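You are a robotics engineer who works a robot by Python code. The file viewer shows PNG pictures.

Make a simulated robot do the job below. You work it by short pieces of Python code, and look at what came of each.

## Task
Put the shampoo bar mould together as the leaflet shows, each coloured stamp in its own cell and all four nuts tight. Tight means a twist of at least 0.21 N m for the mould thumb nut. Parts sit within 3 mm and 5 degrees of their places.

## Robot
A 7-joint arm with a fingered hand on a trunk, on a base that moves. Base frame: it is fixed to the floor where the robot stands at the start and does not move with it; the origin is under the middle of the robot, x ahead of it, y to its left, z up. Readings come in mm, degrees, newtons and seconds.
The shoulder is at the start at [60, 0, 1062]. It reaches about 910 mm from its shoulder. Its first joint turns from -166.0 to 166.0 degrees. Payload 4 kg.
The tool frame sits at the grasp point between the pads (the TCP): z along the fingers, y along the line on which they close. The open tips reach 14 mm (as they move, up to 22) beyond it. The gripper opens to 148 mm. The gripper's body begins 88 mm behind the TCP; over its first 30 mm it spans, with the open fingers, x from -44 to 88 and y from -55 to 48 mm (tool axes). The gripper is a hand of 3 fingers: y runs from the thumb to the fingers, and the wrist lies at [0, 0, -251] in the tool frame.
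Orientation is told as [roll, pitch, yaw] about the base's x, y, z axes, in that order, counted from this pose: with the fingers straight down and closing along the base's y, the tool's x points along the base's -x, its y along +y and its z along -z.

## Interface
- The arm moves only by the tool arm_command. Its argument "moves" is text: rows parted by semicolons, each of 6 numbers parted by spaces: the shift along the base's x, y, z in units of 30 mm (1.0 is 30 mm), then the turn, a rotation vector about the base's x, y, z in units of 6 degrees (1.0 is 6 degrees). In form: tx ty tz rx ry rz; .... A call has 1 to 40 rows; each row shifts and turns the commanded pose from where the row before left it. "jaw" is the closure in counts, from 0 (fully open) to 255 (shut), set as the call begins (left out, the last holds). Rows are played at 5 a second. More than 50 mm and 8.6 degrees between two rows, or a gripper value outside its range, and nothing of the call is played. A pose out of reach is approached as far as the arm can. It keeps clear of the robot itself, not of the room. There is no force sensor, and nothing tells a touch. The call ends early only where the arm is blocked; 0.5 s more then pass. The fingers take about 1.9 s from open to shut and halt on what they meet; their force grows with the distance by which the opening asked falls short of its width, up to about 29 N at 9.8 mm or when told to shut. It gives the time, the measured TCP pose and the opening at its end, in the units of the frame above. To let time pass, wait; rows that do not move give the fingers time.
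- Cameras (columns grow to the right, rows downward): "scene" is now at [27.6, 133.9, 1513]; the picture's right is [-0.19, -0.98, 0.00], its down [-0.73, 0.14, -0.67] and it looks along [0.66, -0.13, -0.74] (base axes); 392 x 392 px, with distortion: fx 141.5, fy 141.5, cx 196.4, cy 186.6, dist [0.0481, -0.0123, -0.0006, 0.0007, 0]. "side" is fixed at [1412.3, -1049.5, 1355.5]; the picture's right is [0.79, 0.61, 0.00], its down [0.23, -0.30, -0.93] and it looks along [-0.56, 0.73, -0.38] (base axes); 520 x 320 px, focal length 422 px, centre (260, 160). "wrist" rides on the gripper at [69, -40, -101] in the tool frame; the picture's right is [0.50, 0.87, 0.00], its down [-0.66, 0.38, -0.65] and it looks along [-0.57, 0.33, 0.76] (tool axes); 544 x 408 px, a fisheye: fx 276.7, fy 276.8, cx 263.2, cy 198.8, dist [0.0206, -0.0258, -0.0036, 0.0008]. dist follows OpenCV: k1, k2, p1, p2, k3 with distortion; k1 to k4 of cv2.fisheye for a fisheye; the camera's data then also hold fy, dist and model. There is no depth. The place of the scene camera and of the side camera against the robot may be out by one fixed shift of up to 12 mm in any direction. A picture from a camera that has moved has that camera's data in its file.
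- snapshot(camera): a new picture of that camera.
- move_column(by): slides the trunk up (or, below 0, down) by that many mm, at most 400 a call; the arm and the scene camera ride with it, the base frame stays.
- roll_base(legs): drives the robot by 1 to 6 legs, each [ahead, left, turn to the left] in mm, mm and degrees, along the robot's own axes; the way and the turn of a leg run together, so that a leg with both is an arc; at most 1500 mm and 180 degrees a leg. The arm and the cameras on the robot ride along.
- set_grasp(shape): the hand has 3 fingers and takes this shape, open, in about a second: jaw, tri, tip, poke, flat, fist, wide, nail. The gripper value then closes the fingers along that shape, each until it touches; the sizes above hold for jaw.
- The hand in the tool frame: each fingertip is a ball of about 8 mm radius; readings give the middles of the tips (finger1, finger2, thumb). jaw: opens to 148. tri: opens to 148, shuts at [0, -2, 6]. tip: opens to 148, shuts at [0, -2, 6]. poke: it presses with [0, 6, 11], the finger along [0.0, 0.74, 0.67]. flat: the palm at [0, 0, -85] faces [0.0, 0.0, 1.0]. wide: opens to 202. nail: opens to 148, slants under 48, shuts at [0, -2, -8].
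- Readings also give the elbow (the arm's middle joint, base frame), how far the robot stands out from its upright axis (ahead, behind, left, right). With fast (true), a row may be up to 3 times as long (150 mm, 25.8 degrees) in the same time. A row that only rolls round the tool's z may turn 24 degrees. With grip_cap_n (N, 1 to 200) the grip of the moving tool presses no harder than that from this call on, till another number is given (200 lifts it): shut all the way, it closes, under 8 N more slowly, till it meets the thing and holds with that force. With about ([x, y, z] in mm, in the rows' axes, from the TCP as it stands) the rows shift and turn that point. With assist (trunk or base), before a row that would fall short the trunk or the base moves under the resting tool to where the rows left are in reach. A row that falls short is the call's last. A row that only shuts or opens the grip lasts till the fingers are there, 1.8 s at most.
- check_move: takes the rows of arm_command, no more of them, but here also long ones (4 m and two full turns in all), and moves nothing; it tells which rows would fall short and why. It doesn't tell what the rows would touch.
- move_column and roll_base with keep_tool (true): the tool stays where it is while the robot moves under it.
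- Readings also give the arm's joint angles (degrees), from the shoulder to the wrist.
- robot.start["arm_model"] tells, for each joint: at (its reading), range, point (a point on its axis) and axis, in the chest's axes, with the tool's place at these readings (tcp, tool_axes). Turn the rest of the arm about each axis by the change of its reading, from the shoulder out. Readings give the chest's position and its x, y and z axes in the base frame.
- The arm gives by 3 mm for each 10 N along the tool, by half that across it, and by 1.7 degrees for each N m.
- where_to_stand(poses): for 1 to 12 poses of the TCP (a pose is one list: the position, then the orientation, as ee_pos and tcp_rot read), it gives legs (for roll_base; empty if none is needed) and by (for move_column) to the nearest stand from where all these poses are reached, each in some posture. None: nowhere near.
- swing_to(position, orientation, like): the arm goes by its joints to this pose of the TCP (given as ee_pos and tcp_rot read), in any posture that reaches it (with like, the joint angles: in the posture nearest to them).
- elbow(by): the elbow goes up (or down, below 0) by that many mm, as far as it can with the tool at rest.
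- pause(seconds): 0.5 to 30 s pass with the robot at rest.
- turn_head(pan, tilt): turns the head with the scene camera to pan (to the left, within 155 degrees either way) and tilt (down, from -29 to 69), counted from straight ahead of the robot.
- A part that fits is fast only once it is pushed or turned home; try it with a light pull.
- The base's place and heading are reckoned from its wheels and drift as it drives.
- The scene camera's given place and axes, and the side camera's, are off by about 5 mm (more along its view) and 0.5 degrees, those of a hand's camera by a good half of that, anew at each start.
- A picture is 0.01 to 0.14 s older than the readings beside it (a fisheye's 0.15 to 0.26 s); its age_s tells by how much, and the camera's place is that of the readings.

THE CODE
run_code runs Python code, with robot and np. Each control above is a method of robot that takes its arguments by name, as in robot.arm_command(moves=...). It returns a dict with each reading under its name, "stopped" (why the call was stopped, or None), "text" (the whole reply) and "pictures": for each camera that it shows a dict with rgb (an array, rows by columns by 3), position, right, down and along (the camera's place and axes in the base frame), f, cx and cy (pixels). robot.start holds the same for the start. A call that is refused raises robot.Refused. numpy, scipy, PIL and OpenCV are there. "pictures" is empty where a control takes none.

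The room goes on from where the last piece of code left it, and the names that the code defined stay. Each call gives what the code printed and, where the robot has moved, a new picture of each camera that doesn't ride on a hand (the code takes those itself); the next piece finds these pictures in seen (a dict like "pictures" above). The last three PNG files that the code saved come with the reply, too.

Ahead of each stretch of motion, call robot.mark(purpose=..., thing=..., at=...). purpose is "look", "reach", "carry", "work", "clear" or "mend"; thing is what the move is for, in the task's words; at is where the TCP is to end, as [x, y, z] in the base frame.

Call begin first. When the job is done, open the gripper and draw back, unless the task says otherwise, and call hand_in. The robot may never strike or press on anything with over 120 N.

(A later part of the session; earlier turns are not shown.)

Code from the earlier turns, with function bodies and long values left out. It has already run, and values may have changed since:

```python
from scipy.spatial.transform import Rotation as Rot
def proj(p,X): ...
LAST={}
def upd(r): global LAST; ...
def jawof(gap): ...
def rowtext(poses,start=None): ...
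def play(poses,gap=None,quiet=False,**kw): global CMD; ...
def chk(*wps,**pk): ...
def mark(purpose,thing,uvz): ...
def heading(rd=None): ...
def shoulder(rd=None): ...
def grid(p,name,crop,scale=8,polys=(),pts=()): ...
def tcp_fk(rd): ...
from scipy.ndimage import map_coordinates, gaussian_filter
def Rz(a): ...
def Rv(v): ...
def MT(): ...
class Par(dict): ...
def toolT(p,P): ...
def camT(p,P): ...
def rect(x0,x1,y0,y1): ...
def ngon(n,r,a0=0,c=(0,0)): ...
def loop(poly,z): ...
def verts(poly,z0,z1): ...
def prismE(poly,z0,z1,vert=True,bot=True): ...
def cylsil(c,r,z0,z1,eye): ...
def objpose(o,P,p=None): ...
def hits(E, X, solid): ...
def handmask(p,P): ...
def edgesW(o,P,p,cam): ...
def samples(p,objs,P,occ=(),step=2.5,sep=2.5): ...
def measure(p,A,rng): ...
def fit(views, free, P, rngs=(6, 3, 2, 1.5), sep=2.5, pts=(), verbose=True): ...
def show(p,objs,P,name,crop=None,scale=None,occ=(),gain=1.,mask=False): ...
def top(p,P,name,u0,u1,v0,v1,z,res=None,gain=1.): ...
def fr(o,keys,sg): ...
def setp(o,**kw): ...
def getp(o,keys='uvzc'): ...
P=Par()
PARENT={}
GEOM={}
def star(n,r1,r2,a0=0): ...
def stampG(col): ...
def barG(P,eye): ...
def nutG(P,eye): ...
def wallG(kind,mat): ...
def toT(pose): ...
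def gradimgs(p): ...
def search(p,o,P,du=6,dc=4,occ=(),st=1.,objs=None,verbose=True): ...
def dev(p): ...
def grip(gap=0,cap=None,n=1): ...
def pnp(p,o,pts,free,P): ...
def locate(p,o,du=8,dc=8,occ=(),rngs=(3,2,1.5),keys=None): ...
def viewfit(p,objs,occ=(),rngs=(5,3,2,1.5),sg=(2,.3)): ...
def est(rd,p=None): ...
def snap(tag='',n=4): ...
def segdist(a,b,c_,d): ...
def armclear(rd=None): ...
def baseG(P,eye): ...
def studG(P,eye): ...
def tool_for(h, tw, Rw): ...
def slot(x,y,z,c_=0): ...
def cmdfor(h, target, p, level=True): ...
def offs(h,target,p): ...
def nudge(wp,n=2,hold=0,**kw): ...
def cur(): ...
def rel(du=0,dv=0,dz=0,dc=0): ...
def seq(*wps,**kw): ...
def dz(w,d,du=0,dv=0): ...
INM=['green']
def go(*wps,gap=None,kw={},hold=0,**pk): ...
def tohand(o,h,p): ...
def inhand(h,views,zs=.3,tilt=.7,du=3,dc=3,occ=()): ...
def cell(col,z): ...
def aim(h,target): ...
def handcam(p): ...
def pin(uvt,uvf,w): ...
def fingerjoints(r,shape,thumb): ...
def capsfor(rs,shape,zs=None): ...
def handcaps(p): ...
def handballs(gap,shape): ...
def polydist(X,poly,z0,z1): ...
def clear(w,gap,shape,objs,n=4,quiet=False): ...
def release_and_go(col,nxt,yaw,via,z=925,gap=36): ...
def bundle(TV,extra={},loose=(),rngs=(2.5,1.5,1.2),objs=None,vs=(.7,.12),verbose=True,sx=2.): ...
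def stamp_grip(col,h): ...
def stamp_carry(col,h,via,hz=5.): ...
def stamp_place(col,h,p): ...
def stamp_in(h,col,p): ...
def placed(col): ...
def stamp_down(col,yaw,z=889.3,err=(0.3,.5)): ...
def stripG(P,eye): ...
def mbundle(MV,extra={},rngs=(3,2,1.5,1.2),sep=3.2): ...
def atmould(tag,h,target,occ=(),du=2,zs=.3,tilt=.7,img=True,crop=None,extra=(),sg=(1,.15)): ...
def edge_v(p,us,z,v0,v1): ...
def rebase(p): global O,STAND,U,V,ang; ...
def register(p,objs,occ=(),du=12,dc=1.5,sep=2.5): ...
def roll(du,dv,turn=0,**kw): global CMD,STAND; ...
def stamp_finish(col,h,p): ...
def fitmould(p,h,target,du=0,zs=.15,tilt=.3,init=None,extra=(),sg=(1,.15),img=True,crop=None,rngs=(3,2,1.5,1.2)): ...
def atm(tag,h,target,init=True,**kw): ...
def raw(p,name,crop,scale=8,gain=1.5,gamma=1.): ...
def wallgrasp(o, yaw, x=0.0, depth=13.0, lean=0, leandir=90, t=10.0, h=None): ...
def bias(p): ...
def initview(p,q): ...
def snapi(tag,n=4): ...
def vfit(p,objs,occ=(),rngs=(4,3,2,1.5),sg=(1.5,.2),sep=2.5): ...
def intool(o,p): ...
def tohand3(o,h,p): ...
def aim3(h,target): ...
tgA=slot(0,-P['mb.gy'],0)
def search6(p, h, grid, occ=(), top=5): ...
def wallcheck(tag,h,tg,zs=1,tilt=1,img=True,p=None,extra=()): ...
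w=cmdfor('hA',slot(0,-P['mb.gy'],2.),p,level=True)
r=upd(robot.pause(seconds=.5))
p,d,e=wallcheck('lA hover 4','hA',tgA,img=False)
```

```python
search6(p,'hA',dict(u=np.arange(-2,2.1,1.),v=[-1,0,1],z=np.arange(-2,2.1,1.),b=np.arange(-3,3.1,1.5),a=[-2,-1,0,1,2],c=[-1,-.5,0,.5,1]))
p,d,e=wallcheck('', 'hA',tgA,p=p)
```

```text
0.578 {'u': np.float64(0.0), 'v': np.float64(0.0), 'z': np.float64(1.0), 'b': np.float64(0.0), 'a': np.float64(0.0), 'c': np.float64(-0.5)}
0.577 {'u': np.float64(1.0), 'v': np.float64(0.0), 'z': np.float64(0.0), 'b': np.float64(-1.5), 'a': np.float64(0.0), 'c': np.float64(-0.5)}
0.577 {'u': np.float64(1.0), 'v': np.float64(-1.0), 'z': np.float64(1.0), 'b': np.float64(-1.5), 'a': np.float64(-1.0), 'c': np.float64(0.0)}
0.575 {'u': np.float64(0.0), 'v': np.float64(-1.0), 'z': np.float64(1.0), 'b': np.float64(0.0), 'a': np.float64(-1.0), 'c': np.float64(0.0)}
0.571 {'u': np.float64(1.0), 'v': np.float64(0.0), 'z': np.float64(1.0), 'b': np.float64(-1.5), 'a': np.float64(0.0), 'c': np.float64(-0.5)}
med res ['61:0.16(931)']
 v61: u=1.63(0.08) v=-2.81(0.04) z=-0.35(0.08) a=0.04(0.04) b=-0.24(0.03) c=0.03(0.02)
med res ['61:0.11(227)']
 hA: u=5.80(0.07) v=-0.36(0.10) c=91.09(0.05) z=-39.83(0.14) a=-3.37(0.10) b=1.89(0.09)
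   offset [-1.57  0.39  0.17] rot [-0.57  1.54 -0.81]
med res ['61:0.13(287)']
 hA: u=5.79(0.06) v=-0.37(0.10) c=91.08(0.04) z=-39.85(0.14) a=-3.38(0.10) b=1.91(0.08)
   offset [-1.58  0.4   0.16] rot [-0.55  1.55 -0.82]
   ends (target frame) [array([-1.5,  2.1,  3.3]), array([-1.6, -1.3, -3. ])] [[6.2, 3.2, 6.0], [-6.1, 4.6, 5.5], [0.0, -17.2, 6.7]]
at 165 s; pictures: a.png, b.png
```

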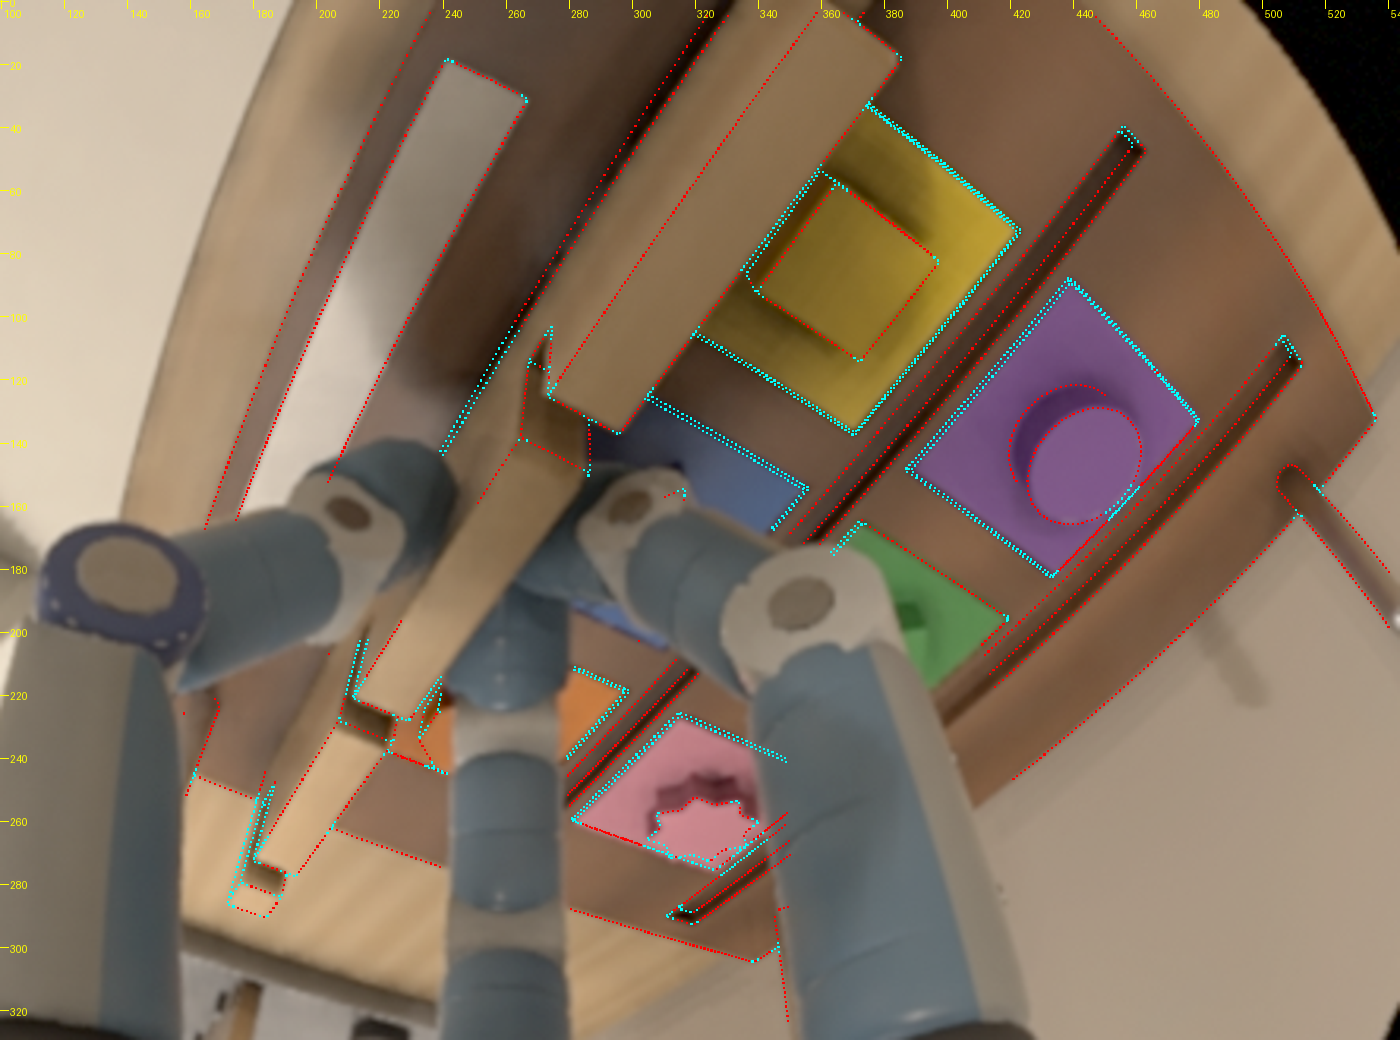

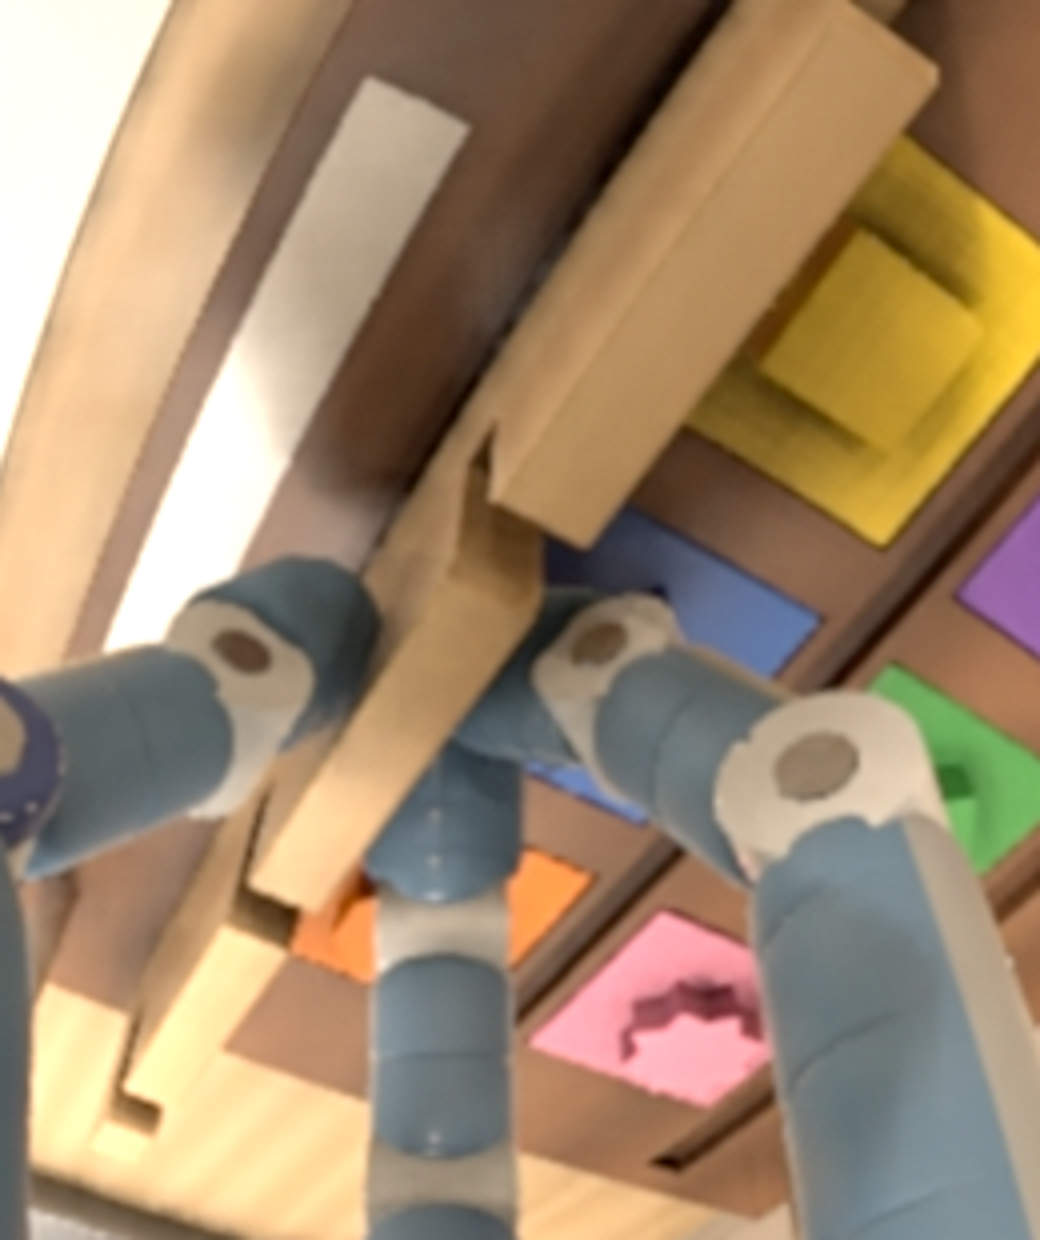

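```python
a=rel(du=.5,dv=-.7,dc=.3); r=seq(dz(a,-.3),dz(a,-1.8),dz(a,-3.3),dz(a,-4.8),dz(a,-4.8),dz(a,-4.8))
p=snapi('lA in'); search6(p,'hA',dict(u=np.arange(-1,1.1,1.),v=[-1,0,1],z=np.arange(-1,2.1,1.),b=np.arange(-1.5,1.6,1.5),a=[-1,0,1,2,3],c=[-1,-.5,0,.5,1]),top=2)
p,d,e=wallcheck('', 'hA',tgA,p=p)
```

```text
t 166.7 cmd [251.1 345.  935.5] yaw -91.8 err [ 0.6 -0.3 -0.9] [ 0.18  0.29 -0.33] gap 7.9 q [-28.9, 60.9, -32.4, 60.2, 29.7, 69.4, 17.7]  
  pic 62 lA in n 5 track err [ 0.6  0.5 -1.3] [ 0.25  0.22 -0.32]
0.577 {'u': np.float64(-1.0), 'v': np.float64(1.0), 'z': np.float64(0.0), 'b': np.float64(1.5), 'a': np.float64(2.0), 'c': np.float64(0.5)}
0.569 {'u': np.float64(-1.0), 'v': np.float64(1.0), 'z': np.float64(1.0), 'b': np.float64(1.5), 'a': np.float64(2.0), 'c': np.float64(0.5)}
med res ['62:0.16(980)']
 v62: u=0.91(0.08) v=-2.14(0.03) z=0.12(0.08) a=0.07(0.04) b=-0.23(0.03) c=0.06(0.02)
med res ['62:0.12(218)']
 hA: u=4.75(0.07) v=0.83(0.10) c=91.46(0.05) z=-39.92(0.15) a=-1.03(0.12) b=3.28(0.09)
   offset [-0.46  0.15 -4.86] rot [ 0.81 -0.9  -0.34]
med res ['62:0.19(273)']
 hA: u=4.62(0.06) v=0.74(0.11) c=91.62(0.05) z=-39.73(0.15) a=-1.29(0.12) b=3.43(0.08)
   offset [-0.55  0.29 -4.68] rot [ 0.96 -0.64 -0.18]
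   ends (target frame) [array([-0.5,  0.7, -6. ]), array([-0.6, -0.1, -3.4])] [[6.2, 3.2, 6.0], [-6.1, 4.6, 5.5], [0.0, -17.2, 6.7]]
at 167 s; pictures: scene, side, a.png, b.png
```

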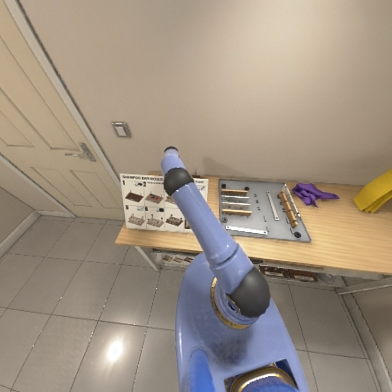

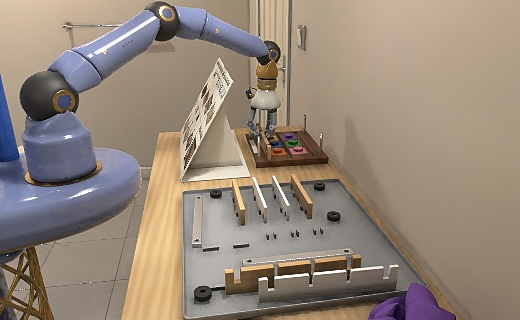

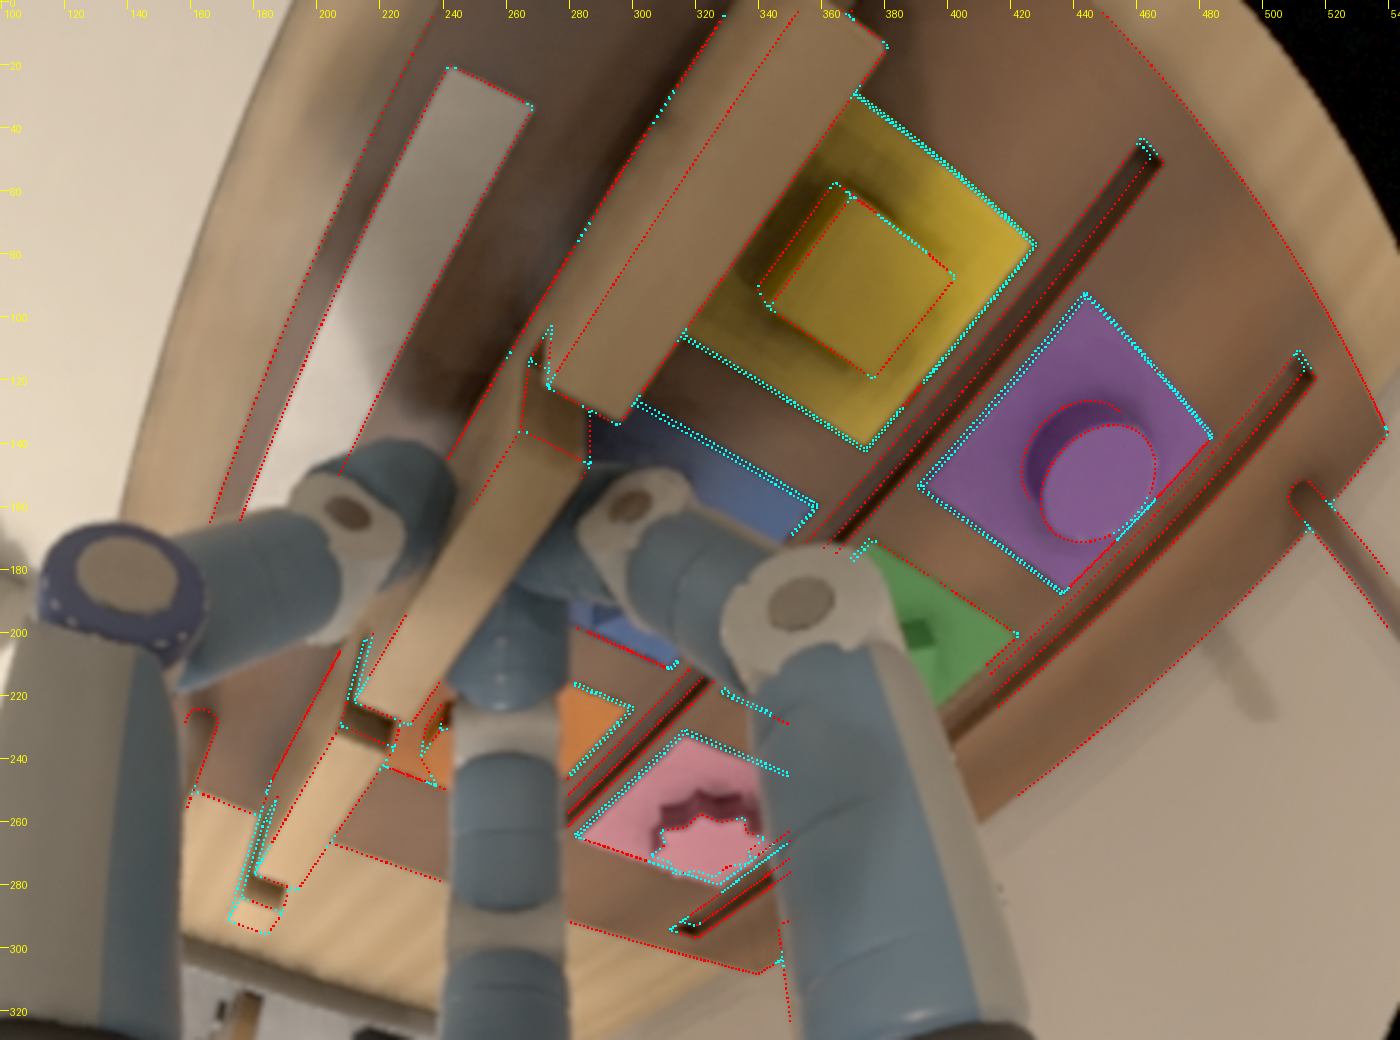

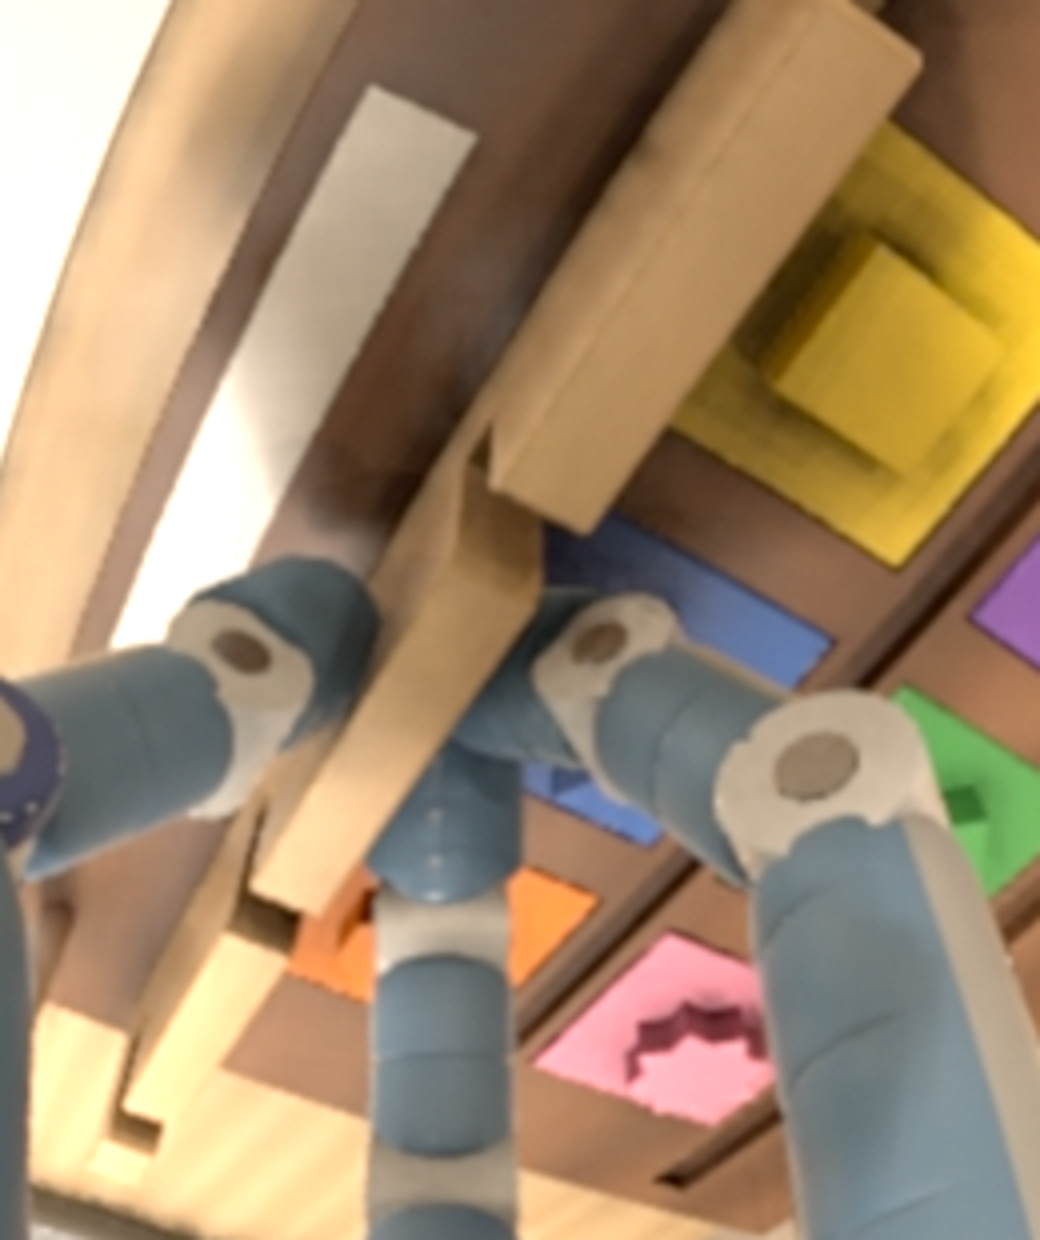

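```python
a=cur(); mark('clear','long wall (wood, front)',dz(a,60)[:3]); grip(40,n=2)
def inmould(o,x,y,z,c): PARENT[o]='base'; setp(o,u=x,v=y,z=z,a=0,b=0,c=c); INM.append(o) if o not in INM else None
inmould('lA',-.5,-P['mb.gy'],-4.6,0)
p=snapi('lA free'); fitmould(p,None,None,img=False)
fit([(p,['lA'],['base'])],{**fr('lA','uvz',1),**fr('lA','abc',.5)},P,rngs=(2,1.5,1.2))
show(p,['base','studs','strip']+INM,P,'a.png',crop=(100,0,544,330),gain=1.5)
for yaw,lean in ((-0.7,0),(-.7,5)):
  for gap in (26,30):
    for sh in (0,1.5,3):
        g=dz(wallgrasp('lW',yaw,depth=11,t=6.3,lean=lean,leandir=180),0,sh); print(yaw,lean,gap,sh,np.round(g[:3],1),end=''); clear(g,gap,'jaw',['lW','lB'],n=3)
print(chk((300,345,1000,-90),(700,340,1000,-40),(944,333,980,-.7),wallgrasp('lW',-.7,depth=11,t=6.3)))
```

```text
t 168.3 cmd [251.1 345.  935.5] yaw -91.8 err [ 0.8 -0.3 -0.7] [ 0.19  0.39 -0.33] gap 40.3 q [-28.8, 60.8, -32.4, 60.3, 29.8, 69.3, 17.6]  
   tips [[24.7, 13.6, 5.5], [-24.1, 14.8, 5.6], [0.4, -28.2, 5.5]]
  pic 63 lA free n 5 track err [ 0.9  0.7 -1. ] [ 0.27  0.33 -0.36]
med res ['63:0.17(1028)']
 v63: u=0.96(0.08) v=-2.36(0.03) z=-0.22(0.08) a=0.03(0.04) b=-0.23(0.03) c=0.07(0.02)
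med res ['63:0.20(215)']
 lA: u=-0.28(0.11) v=-67.14(0.27) z=-4.87(0.14) a=-0.38(0.34) b=-0.76(0.11) c=-0.27(0.05)
-0.7 0 26 0 [939.1 333.  922.6]   clear [(-1.2, 'lB', 'f0.2'), (2.0, 'lW', 'f1.2'), (14.8, 'rim', 'f2.2')]
-0.7 0 26 1.5 [940.6 333.  922.6]   clear [(0.3, 'lB', 'f0.2'), (0.5, 'lW', 'f1.2'), (14.6, 'rim', 'f2.2')]
-0.7 0 26 3 [942.1 333.  922.6]   clear [(-1.0, 'lW', 'f1.2'), (1.8, 'lB', 'f0.2'), (14.5, 'rim', 'f2.2')]
-0.7 0 30 0 [939.1 333.  922.6]   clear [(-2.2, 'lB', 'f0.2'), (3.0, 'lW', 'f1.2'), (14.6, 'rim', 'f2.2')]
-0.7 0 30 1.5 [940.6 333.  922.6]   clear [(-0.7, 'lB', 'f0.2'), (1.5, 'lW', 'f1.2'), (14.5, 'rim', 'f2.2')]
-0.7 0 30 3 [942.1 333.  922.6]   clear [(0.0, 'lW', 'f1.2'), (0.7, 'lB', 'f0.2'), (14.4, 'rim', 'f2.2')]
-0.7 5 26 0 [939.7 333.  922.9]   clear [(0.2, 'lB', 'f0.2'), (1.9, 'lW', 'f1.2'), (13.3, 'rim', 'f2.2')]
-0.7 5 26 1.5 [941.2 333.  922.9]   clear [(0.4, 'lW', 'f1.2'), (1.6, 'lB', 'f0.2'), (13.1, 'rim', 'f2.2')]
-0.7 5 26 3 [942.7 333.  922.9]   clear [(-1.1, 'lW', 'f1.2'), (3.1, 'lB', 'f0.2'), (12.9, 'rim', 'f2.2')]
-0.7 5 30 0 [939.7 333.  922.9]   clear [(-0.8, 'lB', 'f0.2'), (2.9, 'lW', 'f1.2'), (12.8, 'rim', 'f2.2')]
-0.7 5 30 1.5 [941.2 333.  922.9]   clear [(0.7, 'lB', 'f0.2'), (1.4, 'lW', 'f1.2'), (12.7, 'rim', 'f2.2')]
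-0.7 5 30 3 [942.7 333.  922.9]   clear [(-0.1, 'lW', 'f1.2'), (2.1, 'lB', 'f0.2'), (12.7, 'rim', 'f2.2')]
every row is in reach
fingertips at the last pose, as now bent (base frame): [[1124.0, -522.0, 916.0], [1157.0, -487.0, 916.0], [1171.0, -533.0, 916.0]]
at 168 s; pictures: scene, side, a.png
```

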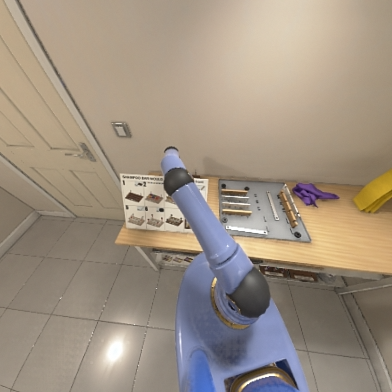

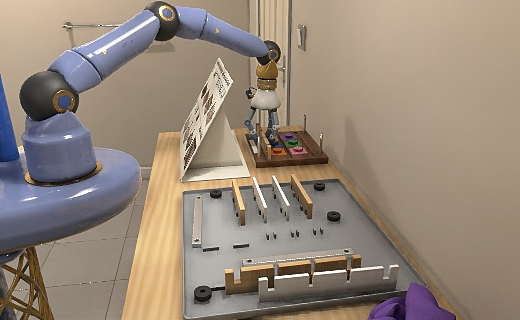

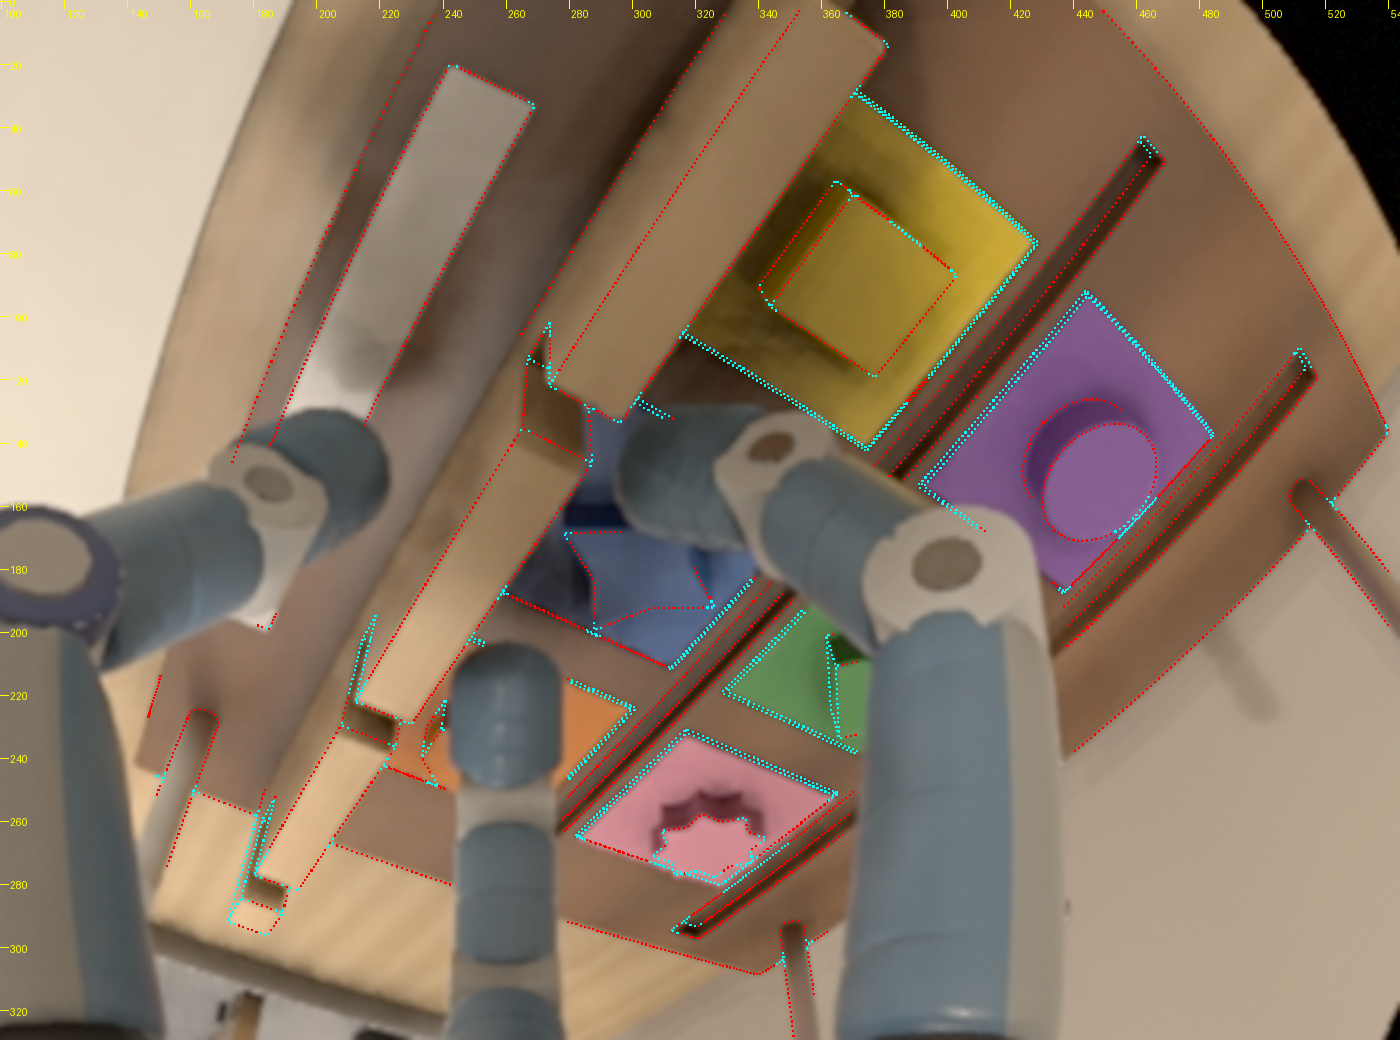

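```python
setp('lA',v=-P['mb.gy'],z=-4.6,a=0,b=0,c=0)
gW=dz(wallgrasp('lW',-.7,depth=11,t=6.3,lean=5,leandir=180),0,.9)
a=cur(); go(dz(a,34),vmax=16,acc=8,vend=16)
mark('reach','long wall (white, middle)',gW[:3])
hv=dz(gW,30,-1.5,.5)
r=go((256,347,1000,a[3]),(520,350,1003,-86),(890,335,990,-10),dz(hv,22),hv,gap=26,blend=40,acc=12,vend=5,hold=2); armclear()
p=snapi('lW hover'); 
for x,v_ in zip('uvzabc',(2,-1,0,-.1,-.1,0)): P['v%d.'%p['id']+x]=v_
vfit(p,['lW','lB','barB','nut4'],rngs=(5,3,2,1.5))
show(p,['lW','lB','barB','nut4'],P,'a.png',crop=(0,0,544,408),gain=1.3); print(bias(p))
```

```text
t 169.6 cmd [251.1 345.  969.5] yaw -91.8 err [ 1.2 -0.5  0.5] [ 0.28  0.19 -0.43] gap 40.3 q [-29.0, 57.9, -32.9, 59.5, 28.5, 72.8, 18.3]  
t 175.6 cmd [939.1 333.5 952.9] yaw -0.7 err [-0.3 -0.3  0.3] [-0.04  0.2  -0.16] gap 25.8 q [52.1, 67.7, -13.6, 36.6, 16.7, 80.2, -133.4]  
   elbow [ 746.   93. 1244.] axis distance to leaflet top: upper 332 fore 346 hand 523
  pic 64 lW hover n 5 track err [ 0.3 -0.5  0.7] [-0.08  0.21 -0.22]
med res ['64:0.22(808)']
 v64: u=3.97(0.05) v=-0.43(0.10) z=0.89(0.12) a=-0.13(0.06) b=0.18(0.03) c=0.26(0.04)
[ 4.26 -0.91  1.56]
at 176 s; pictures: scene, side, a.png
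```

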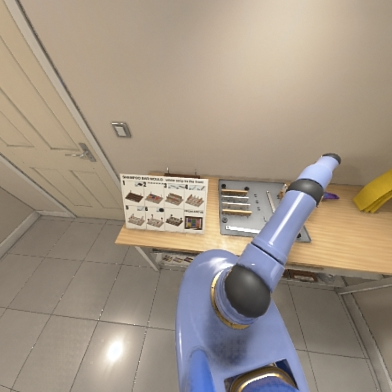

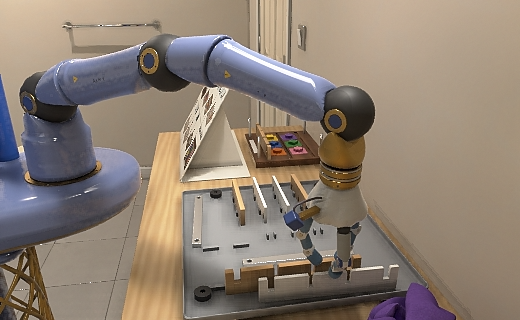

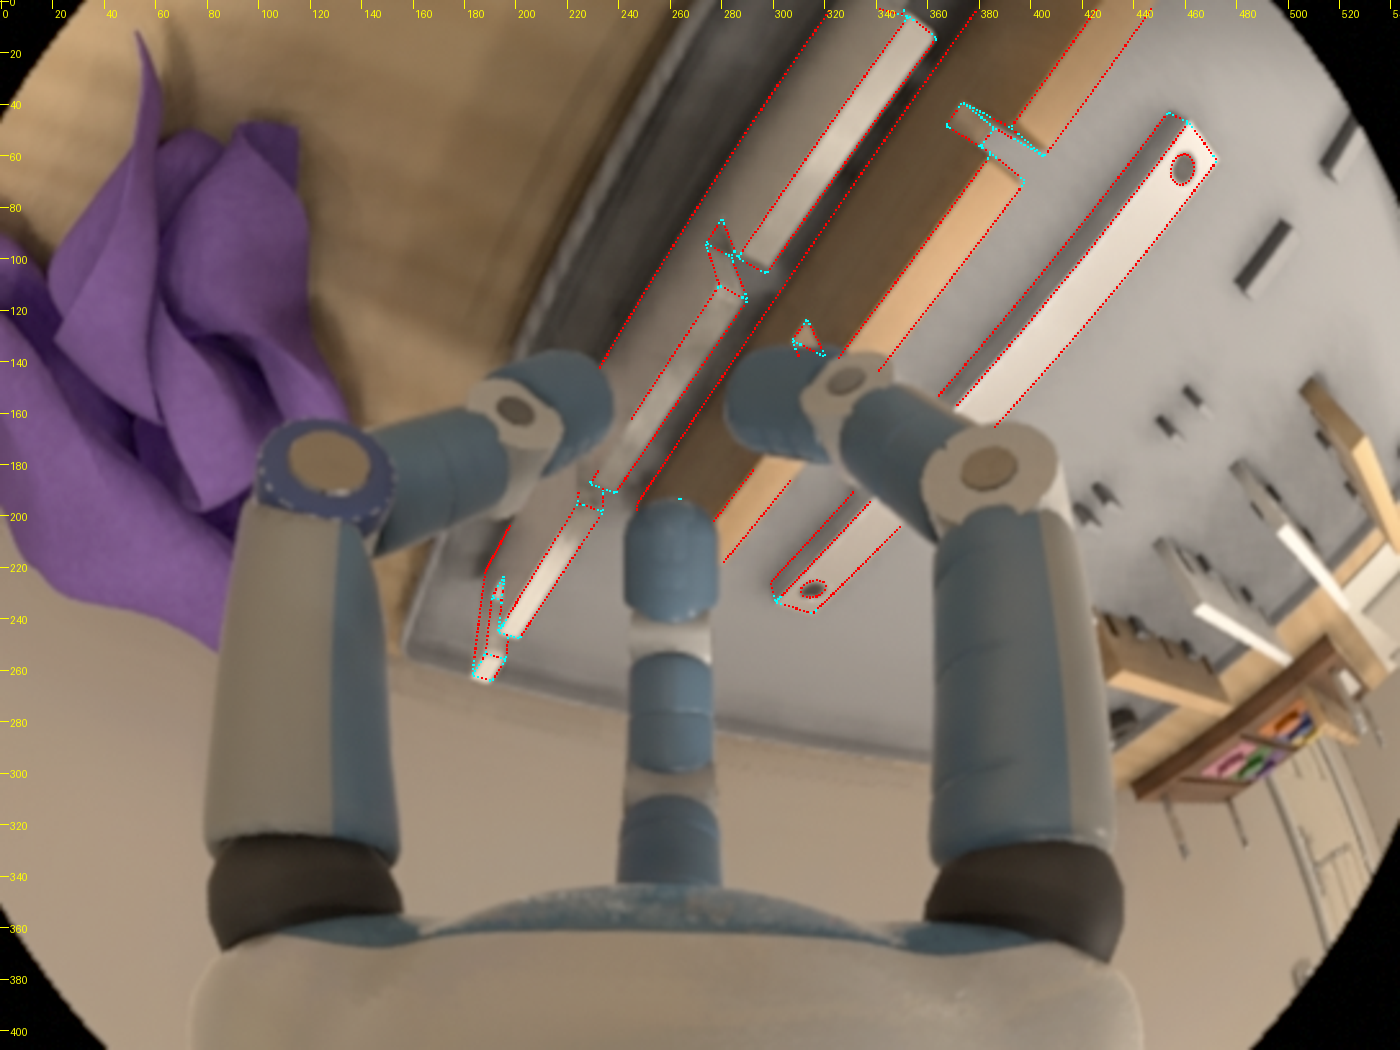

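```python
fit([(p,['lW','lB'],['barB'])],{**fr('lW','uvc',1),**fr('lB','uvc',1)},P,rngs=(2,1.5,1.2))
gW=dz(wallgrasp('lW',P['lW.c']-90,depth=11,t=6.3,lean=5,leandir=180),0,.9); b=bias(p)
w=dz(gW,14-b[2],-b[0],-b[1]); go(w,vmax=8,acc=6,vend=4,hold=2)
p=snapi('lW hover 2'); vfit(p,['lW','lB','barB']); b=bias(p); print(b,toolT(p,P)[0]-gW[:3])
e=toolT(p,P)[0]-gW[:3]
if abs(e[0])<2.0:
    w=dz(gW,-b[2],-b[0],-b[1]); go(dz(w,9),w,vmax=6,acc=5,vend=3,hold=2)
    p=snapi('lW down'); vfit(p,['lW','lB','barB']); print(toolT(p,P)[0]-gW[:3]); x,R_=intool('lW',p); print('wall in tool',(x+R_@[0,0,34]).round(1))
show(p,['lW','lB','barB'],P,'a.png',crop=(100,0,500,330),gain=1.3)
```

```text
med res ['64:0.17(545)']
 lW: u=942.96(0.03) v=333.05(0.13) c=89.22(0.03)
 lB: u=909.56(0.03) v=280.59(0.10) c=90.85(0.04)
t 176.9 cmd [936.3 334.  935.3] yaw -0.8 err [ 1.9 -0.2 -1.3] [-0.03  0.2  -0.09] gap 25.8 q [51.9, 68.6, -13.3, 38.4, 16.7, 77.6, -133.7]  
  pic 65 lW hover 2 n 5 track err [ 2.7 -0.5 -1.4] [-0.03  0.19 -0.11]
med res ['65:0.23(884)']
 v65: u=2.80(0.04) v=-1.04(0.08) z=0.44(0.09) a=-0.10(0.05) b=0.27(0.03) c=0.15(0.03)
[ 5.5  -1.52 -0.93] [ 1.24 -0.62 11.51]
t 178.2 cmd [935.1 334.6 923.8] yaw -0.8 err [ 1.5  1.  -1.3] [-0.03  0.2  -0.09] gap 25.8 q [51.7, 69.6, -13.1, 38.6, 16.7, 76.4, -133.6]  
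  pic 66 lW down n 5 track err [ 1.8  0.2 -2.2] [-0.08  0.23 -0.12]
med res ['66:0.29(914)']
 v66: u=3.21(0.05) v=-0.72(0.06) z=-0.29(0.09) a=0.08(0.04) b=0.51(0.03) c=0.07(0.03)
[-0.54  1.01 -1.61]
wall in tool [ 1.  -3.5  4.8]
at 178 s; pictures: scene, side, a.png
```

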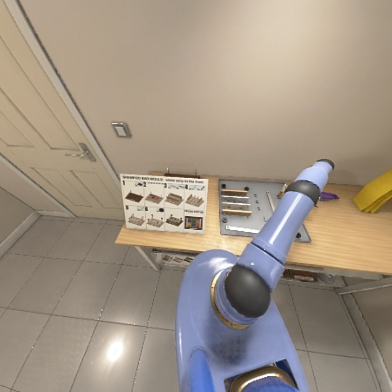

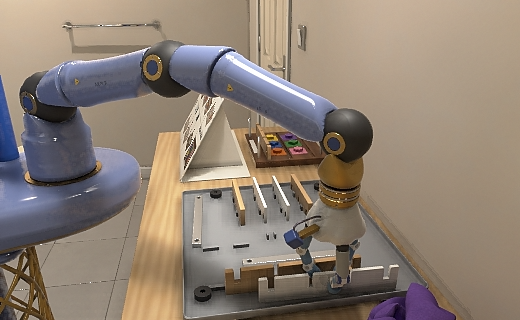

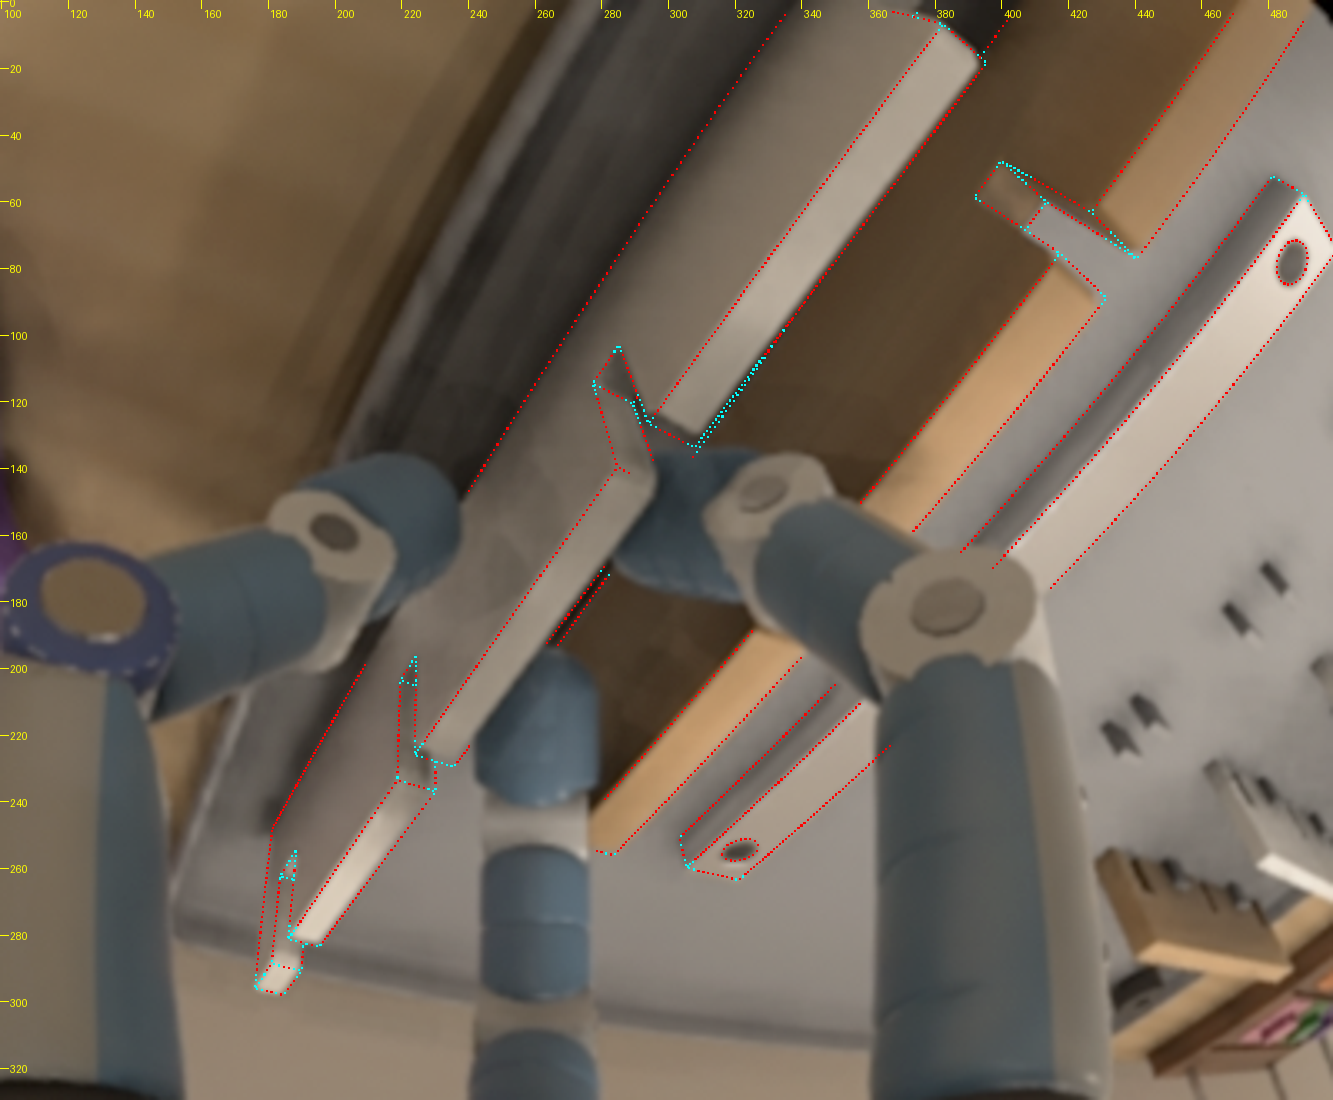

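```python
r=grip(6,12,n=3)
p=snapi('lW gripped'); vfit(p,['lB','barB'],occ=['lW'],sg=(.7,.1))
tohand3('lW','hW',p); print(getp('hW','uvzabc').round(2))
G6=dict(u=np.arange(-2,2.1,1.),v=[-1,0,1],z=[-1,0,1],b=np.arange(-6,6.1,1.5),a=[-1,0,1],c=[-1,-.5,0,.5,1])
search6(p,'hW',G6,top=2); inhand('hW',[p],zs=.5,tilt=1,du=0)
show(p,['hW','lB','barB'],P,'a.png',crop=(100,0,500,330),gain=1.3)
to,Ro=objpose('hW',P,p); print(to.round(1),np.degrees(Rot.from_matrix(Ro@Rz(-89.2)).as_rotvec()).round(2))
```

```text
t 179.6 cmd [935.1 334.6 923.8] yaw -0.8 err [ 1.6  1.  -1.4] [-0.03  0.2  -0.09] gap 10.6 q [51.7, 69.6, -13.1, 38.6, 16.7, 76.3, -133.6]  
   tips [[6.1, 5.0, 3.2], [-7.3, 5.1, 3.5], [-0.1, -11.9, 5.1]]
  pic 67 lW gripped n 5 track err [ 1.9  0.4 -2.3] [-0.05  0.2  -0.12]
med res ['67:0.11(532)']
 v67: u=2.44(0.13) v=-1.05(0.09) z=-0.64(0.16) a=0.09(0.05) b=0.39(0.03) c=0.04(0.05)
[  7.31  -0.83 -38.13   0.04  -5.59  90.08]
0.526 {'u': np.float64(-2.0), 'v': np.float64(0.0), 'z': np.float64(0.0), 'b': np.float64(4.5), 'a': np.float64(1.0), 'c': np.float64(-0.5)}
0.522 {'u': np.float64(-2.0), 'v': np.float64(-1.0), 'z': np.float64(0.0), 'b': np.float64(4.5), 'a': np.float64(0.0), 'c': np.float64(0.0)}
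med res ['67:0.30(280)']
 hW: u=5.61(0.15) v=-0.81(0.12) c=89.63(0.06) z=-39.02(0.17) a=1.34(0.12) b=-2.11(0.19)
[941.2 333.1 881.5] [ 1.34  3.46 -0.49]
at 180 s; pictures: scene, side, a.png
```

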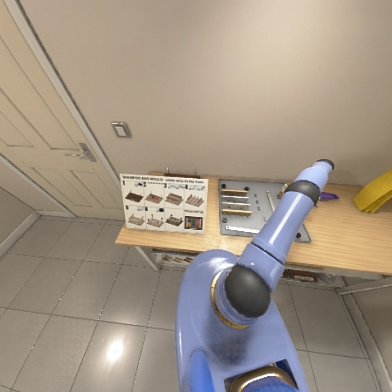

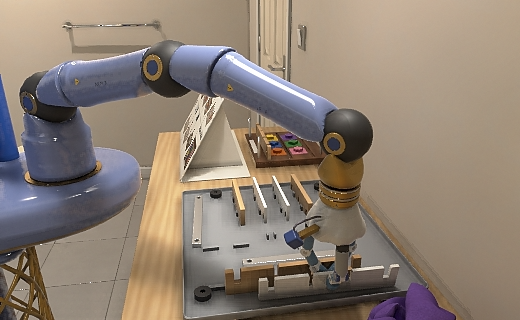

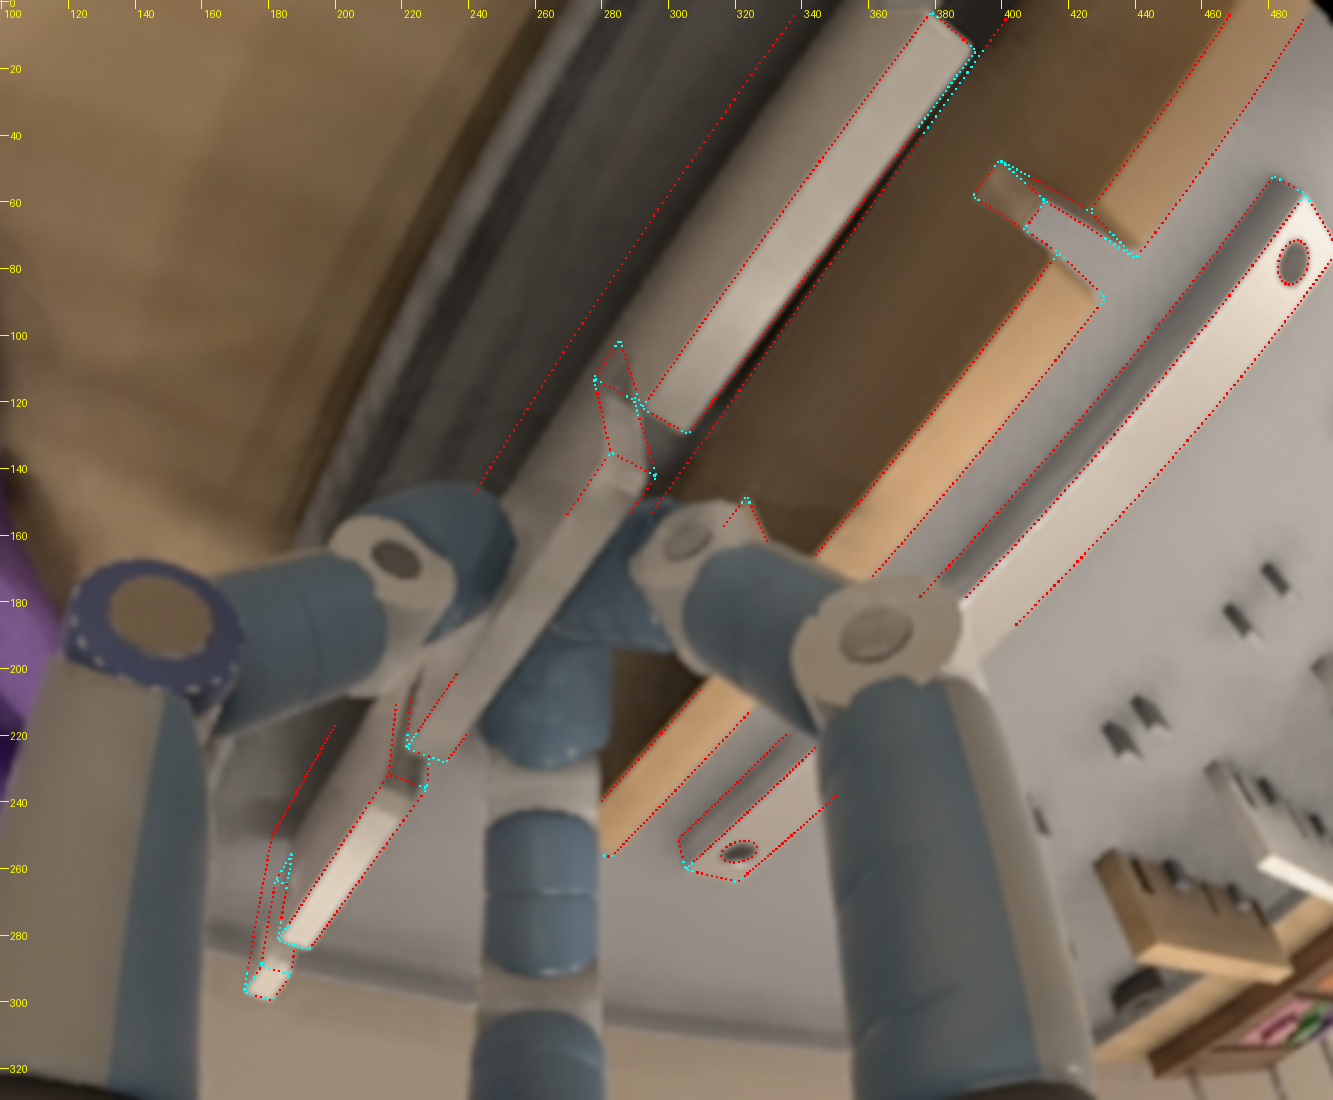

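```python
def rollsearch(p,h,bs=np.arange(-10,10.1,1.),zt=None):
    # roll the held wall about its top edge line and find the best
    hh=P['long.h'] if GEOM[h] in (GEOM['lA'],GEOM['lB'],GEOM['lW']) else P['cross.h']; res=[]; base={k:P[h+'.'+k] for k in 'uvzabc'}; G=gradimgs(p); cam=camT(p,P)
    for db in bs:
        P[h+'.b']=base['b']+db; P[h+'.u']=base['u']-hh*(np.sin(np.radians(base['b']+db))-np.sin(np.radians(base['b'])))
        allo,A,k=samples(p,[h],P,(),sep=0); A=A[k]; E=edgesW(h,P,p,cam); ix=A[:,1].astype(int); X=E[ix,0]+A[:,2:3]*(E[ix,1]-E[ix,0]); uv=proj(cam,X); n=np.stack([-A[:,6],A[:,5]],1)
        g=[map_coordinates(x,[uv[:,1],uv[:,0]],order=1) for x in G]
        e=np.sqrt(np.maximum(g[0]*n[:,0]**2+2*g[1]*n[:,0]*n[:,1]+g[2]*n[:,1]**2,0)); res.append(((e/(e+.04)).mean(),P[h+'.b'],P[h+'.u']))
    print([(round(a,2),round(b,1)) for a,b,c in res]); s_,P[h+'.b'],P[h+'.u']=max(res)
rollsearch(p,'hW'); inhand('hW',[p],zs=1,tilt=1,du=0)
show(p,['hW','lB','barB'],P,'a.png',crop=(150,0,420,310),gain=1.5)
to,Ro=objpose('hW',P,p); print(to.round(1),np.degrees(Rot.from_matrix(Ro@Rz(-89.2)).as_rotvec()).round(2))
```

```text
[(np.float64(0.45), np.float64(-12.1)), (np.float64(0.47), np.float64(-11.1)), (np.float64(0.47), np.float64(-10.1)), (np.float64(0.48), np.float64(-9.1)), (np.float64(0.49), np.float64(-8.1)), (np.float64(0.5), np.float64(-7.1)), (np.float64(0.51), np.float64(-6.1)), (np.float64(0.51), np.float64(-5.1)), (np.float64(0.51), np.float64(-4.1)), (np.float64(0.52), np.float64(-3.1)), (np.float64(0.54), np.float64(-2.1)), (np.float64(0.53), np.float64(-1.1)), (np.float64(0.53), np.float64(-0.1)), (np.float64(0.53), np.float64(0.9)), (np.float64(0.51), np.float64(1.9)), (np.float64(0.57), np.float64(2.9)), (np.float64(0.6), np.float64(3.9)), (np.float64(0.59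), np.float64(4.9)), (np.float64(0.56), np.float64(5.9)), (np.float64(0.54), np.float64(6.9)), (np.float64(0.53), np.float64(7.9))]
med res ['67:0.26(317)']
 hW: u=0.63(0.06) v=-0.75(0.13) c=89.85(0.04) z=-38.94(0.21) a=1.37(0.13) b=4.24(0.08)
[936.2 333.2 882. ] [ 1.46  9.81 -0.29]
at 180 s; pictures: a.png
```

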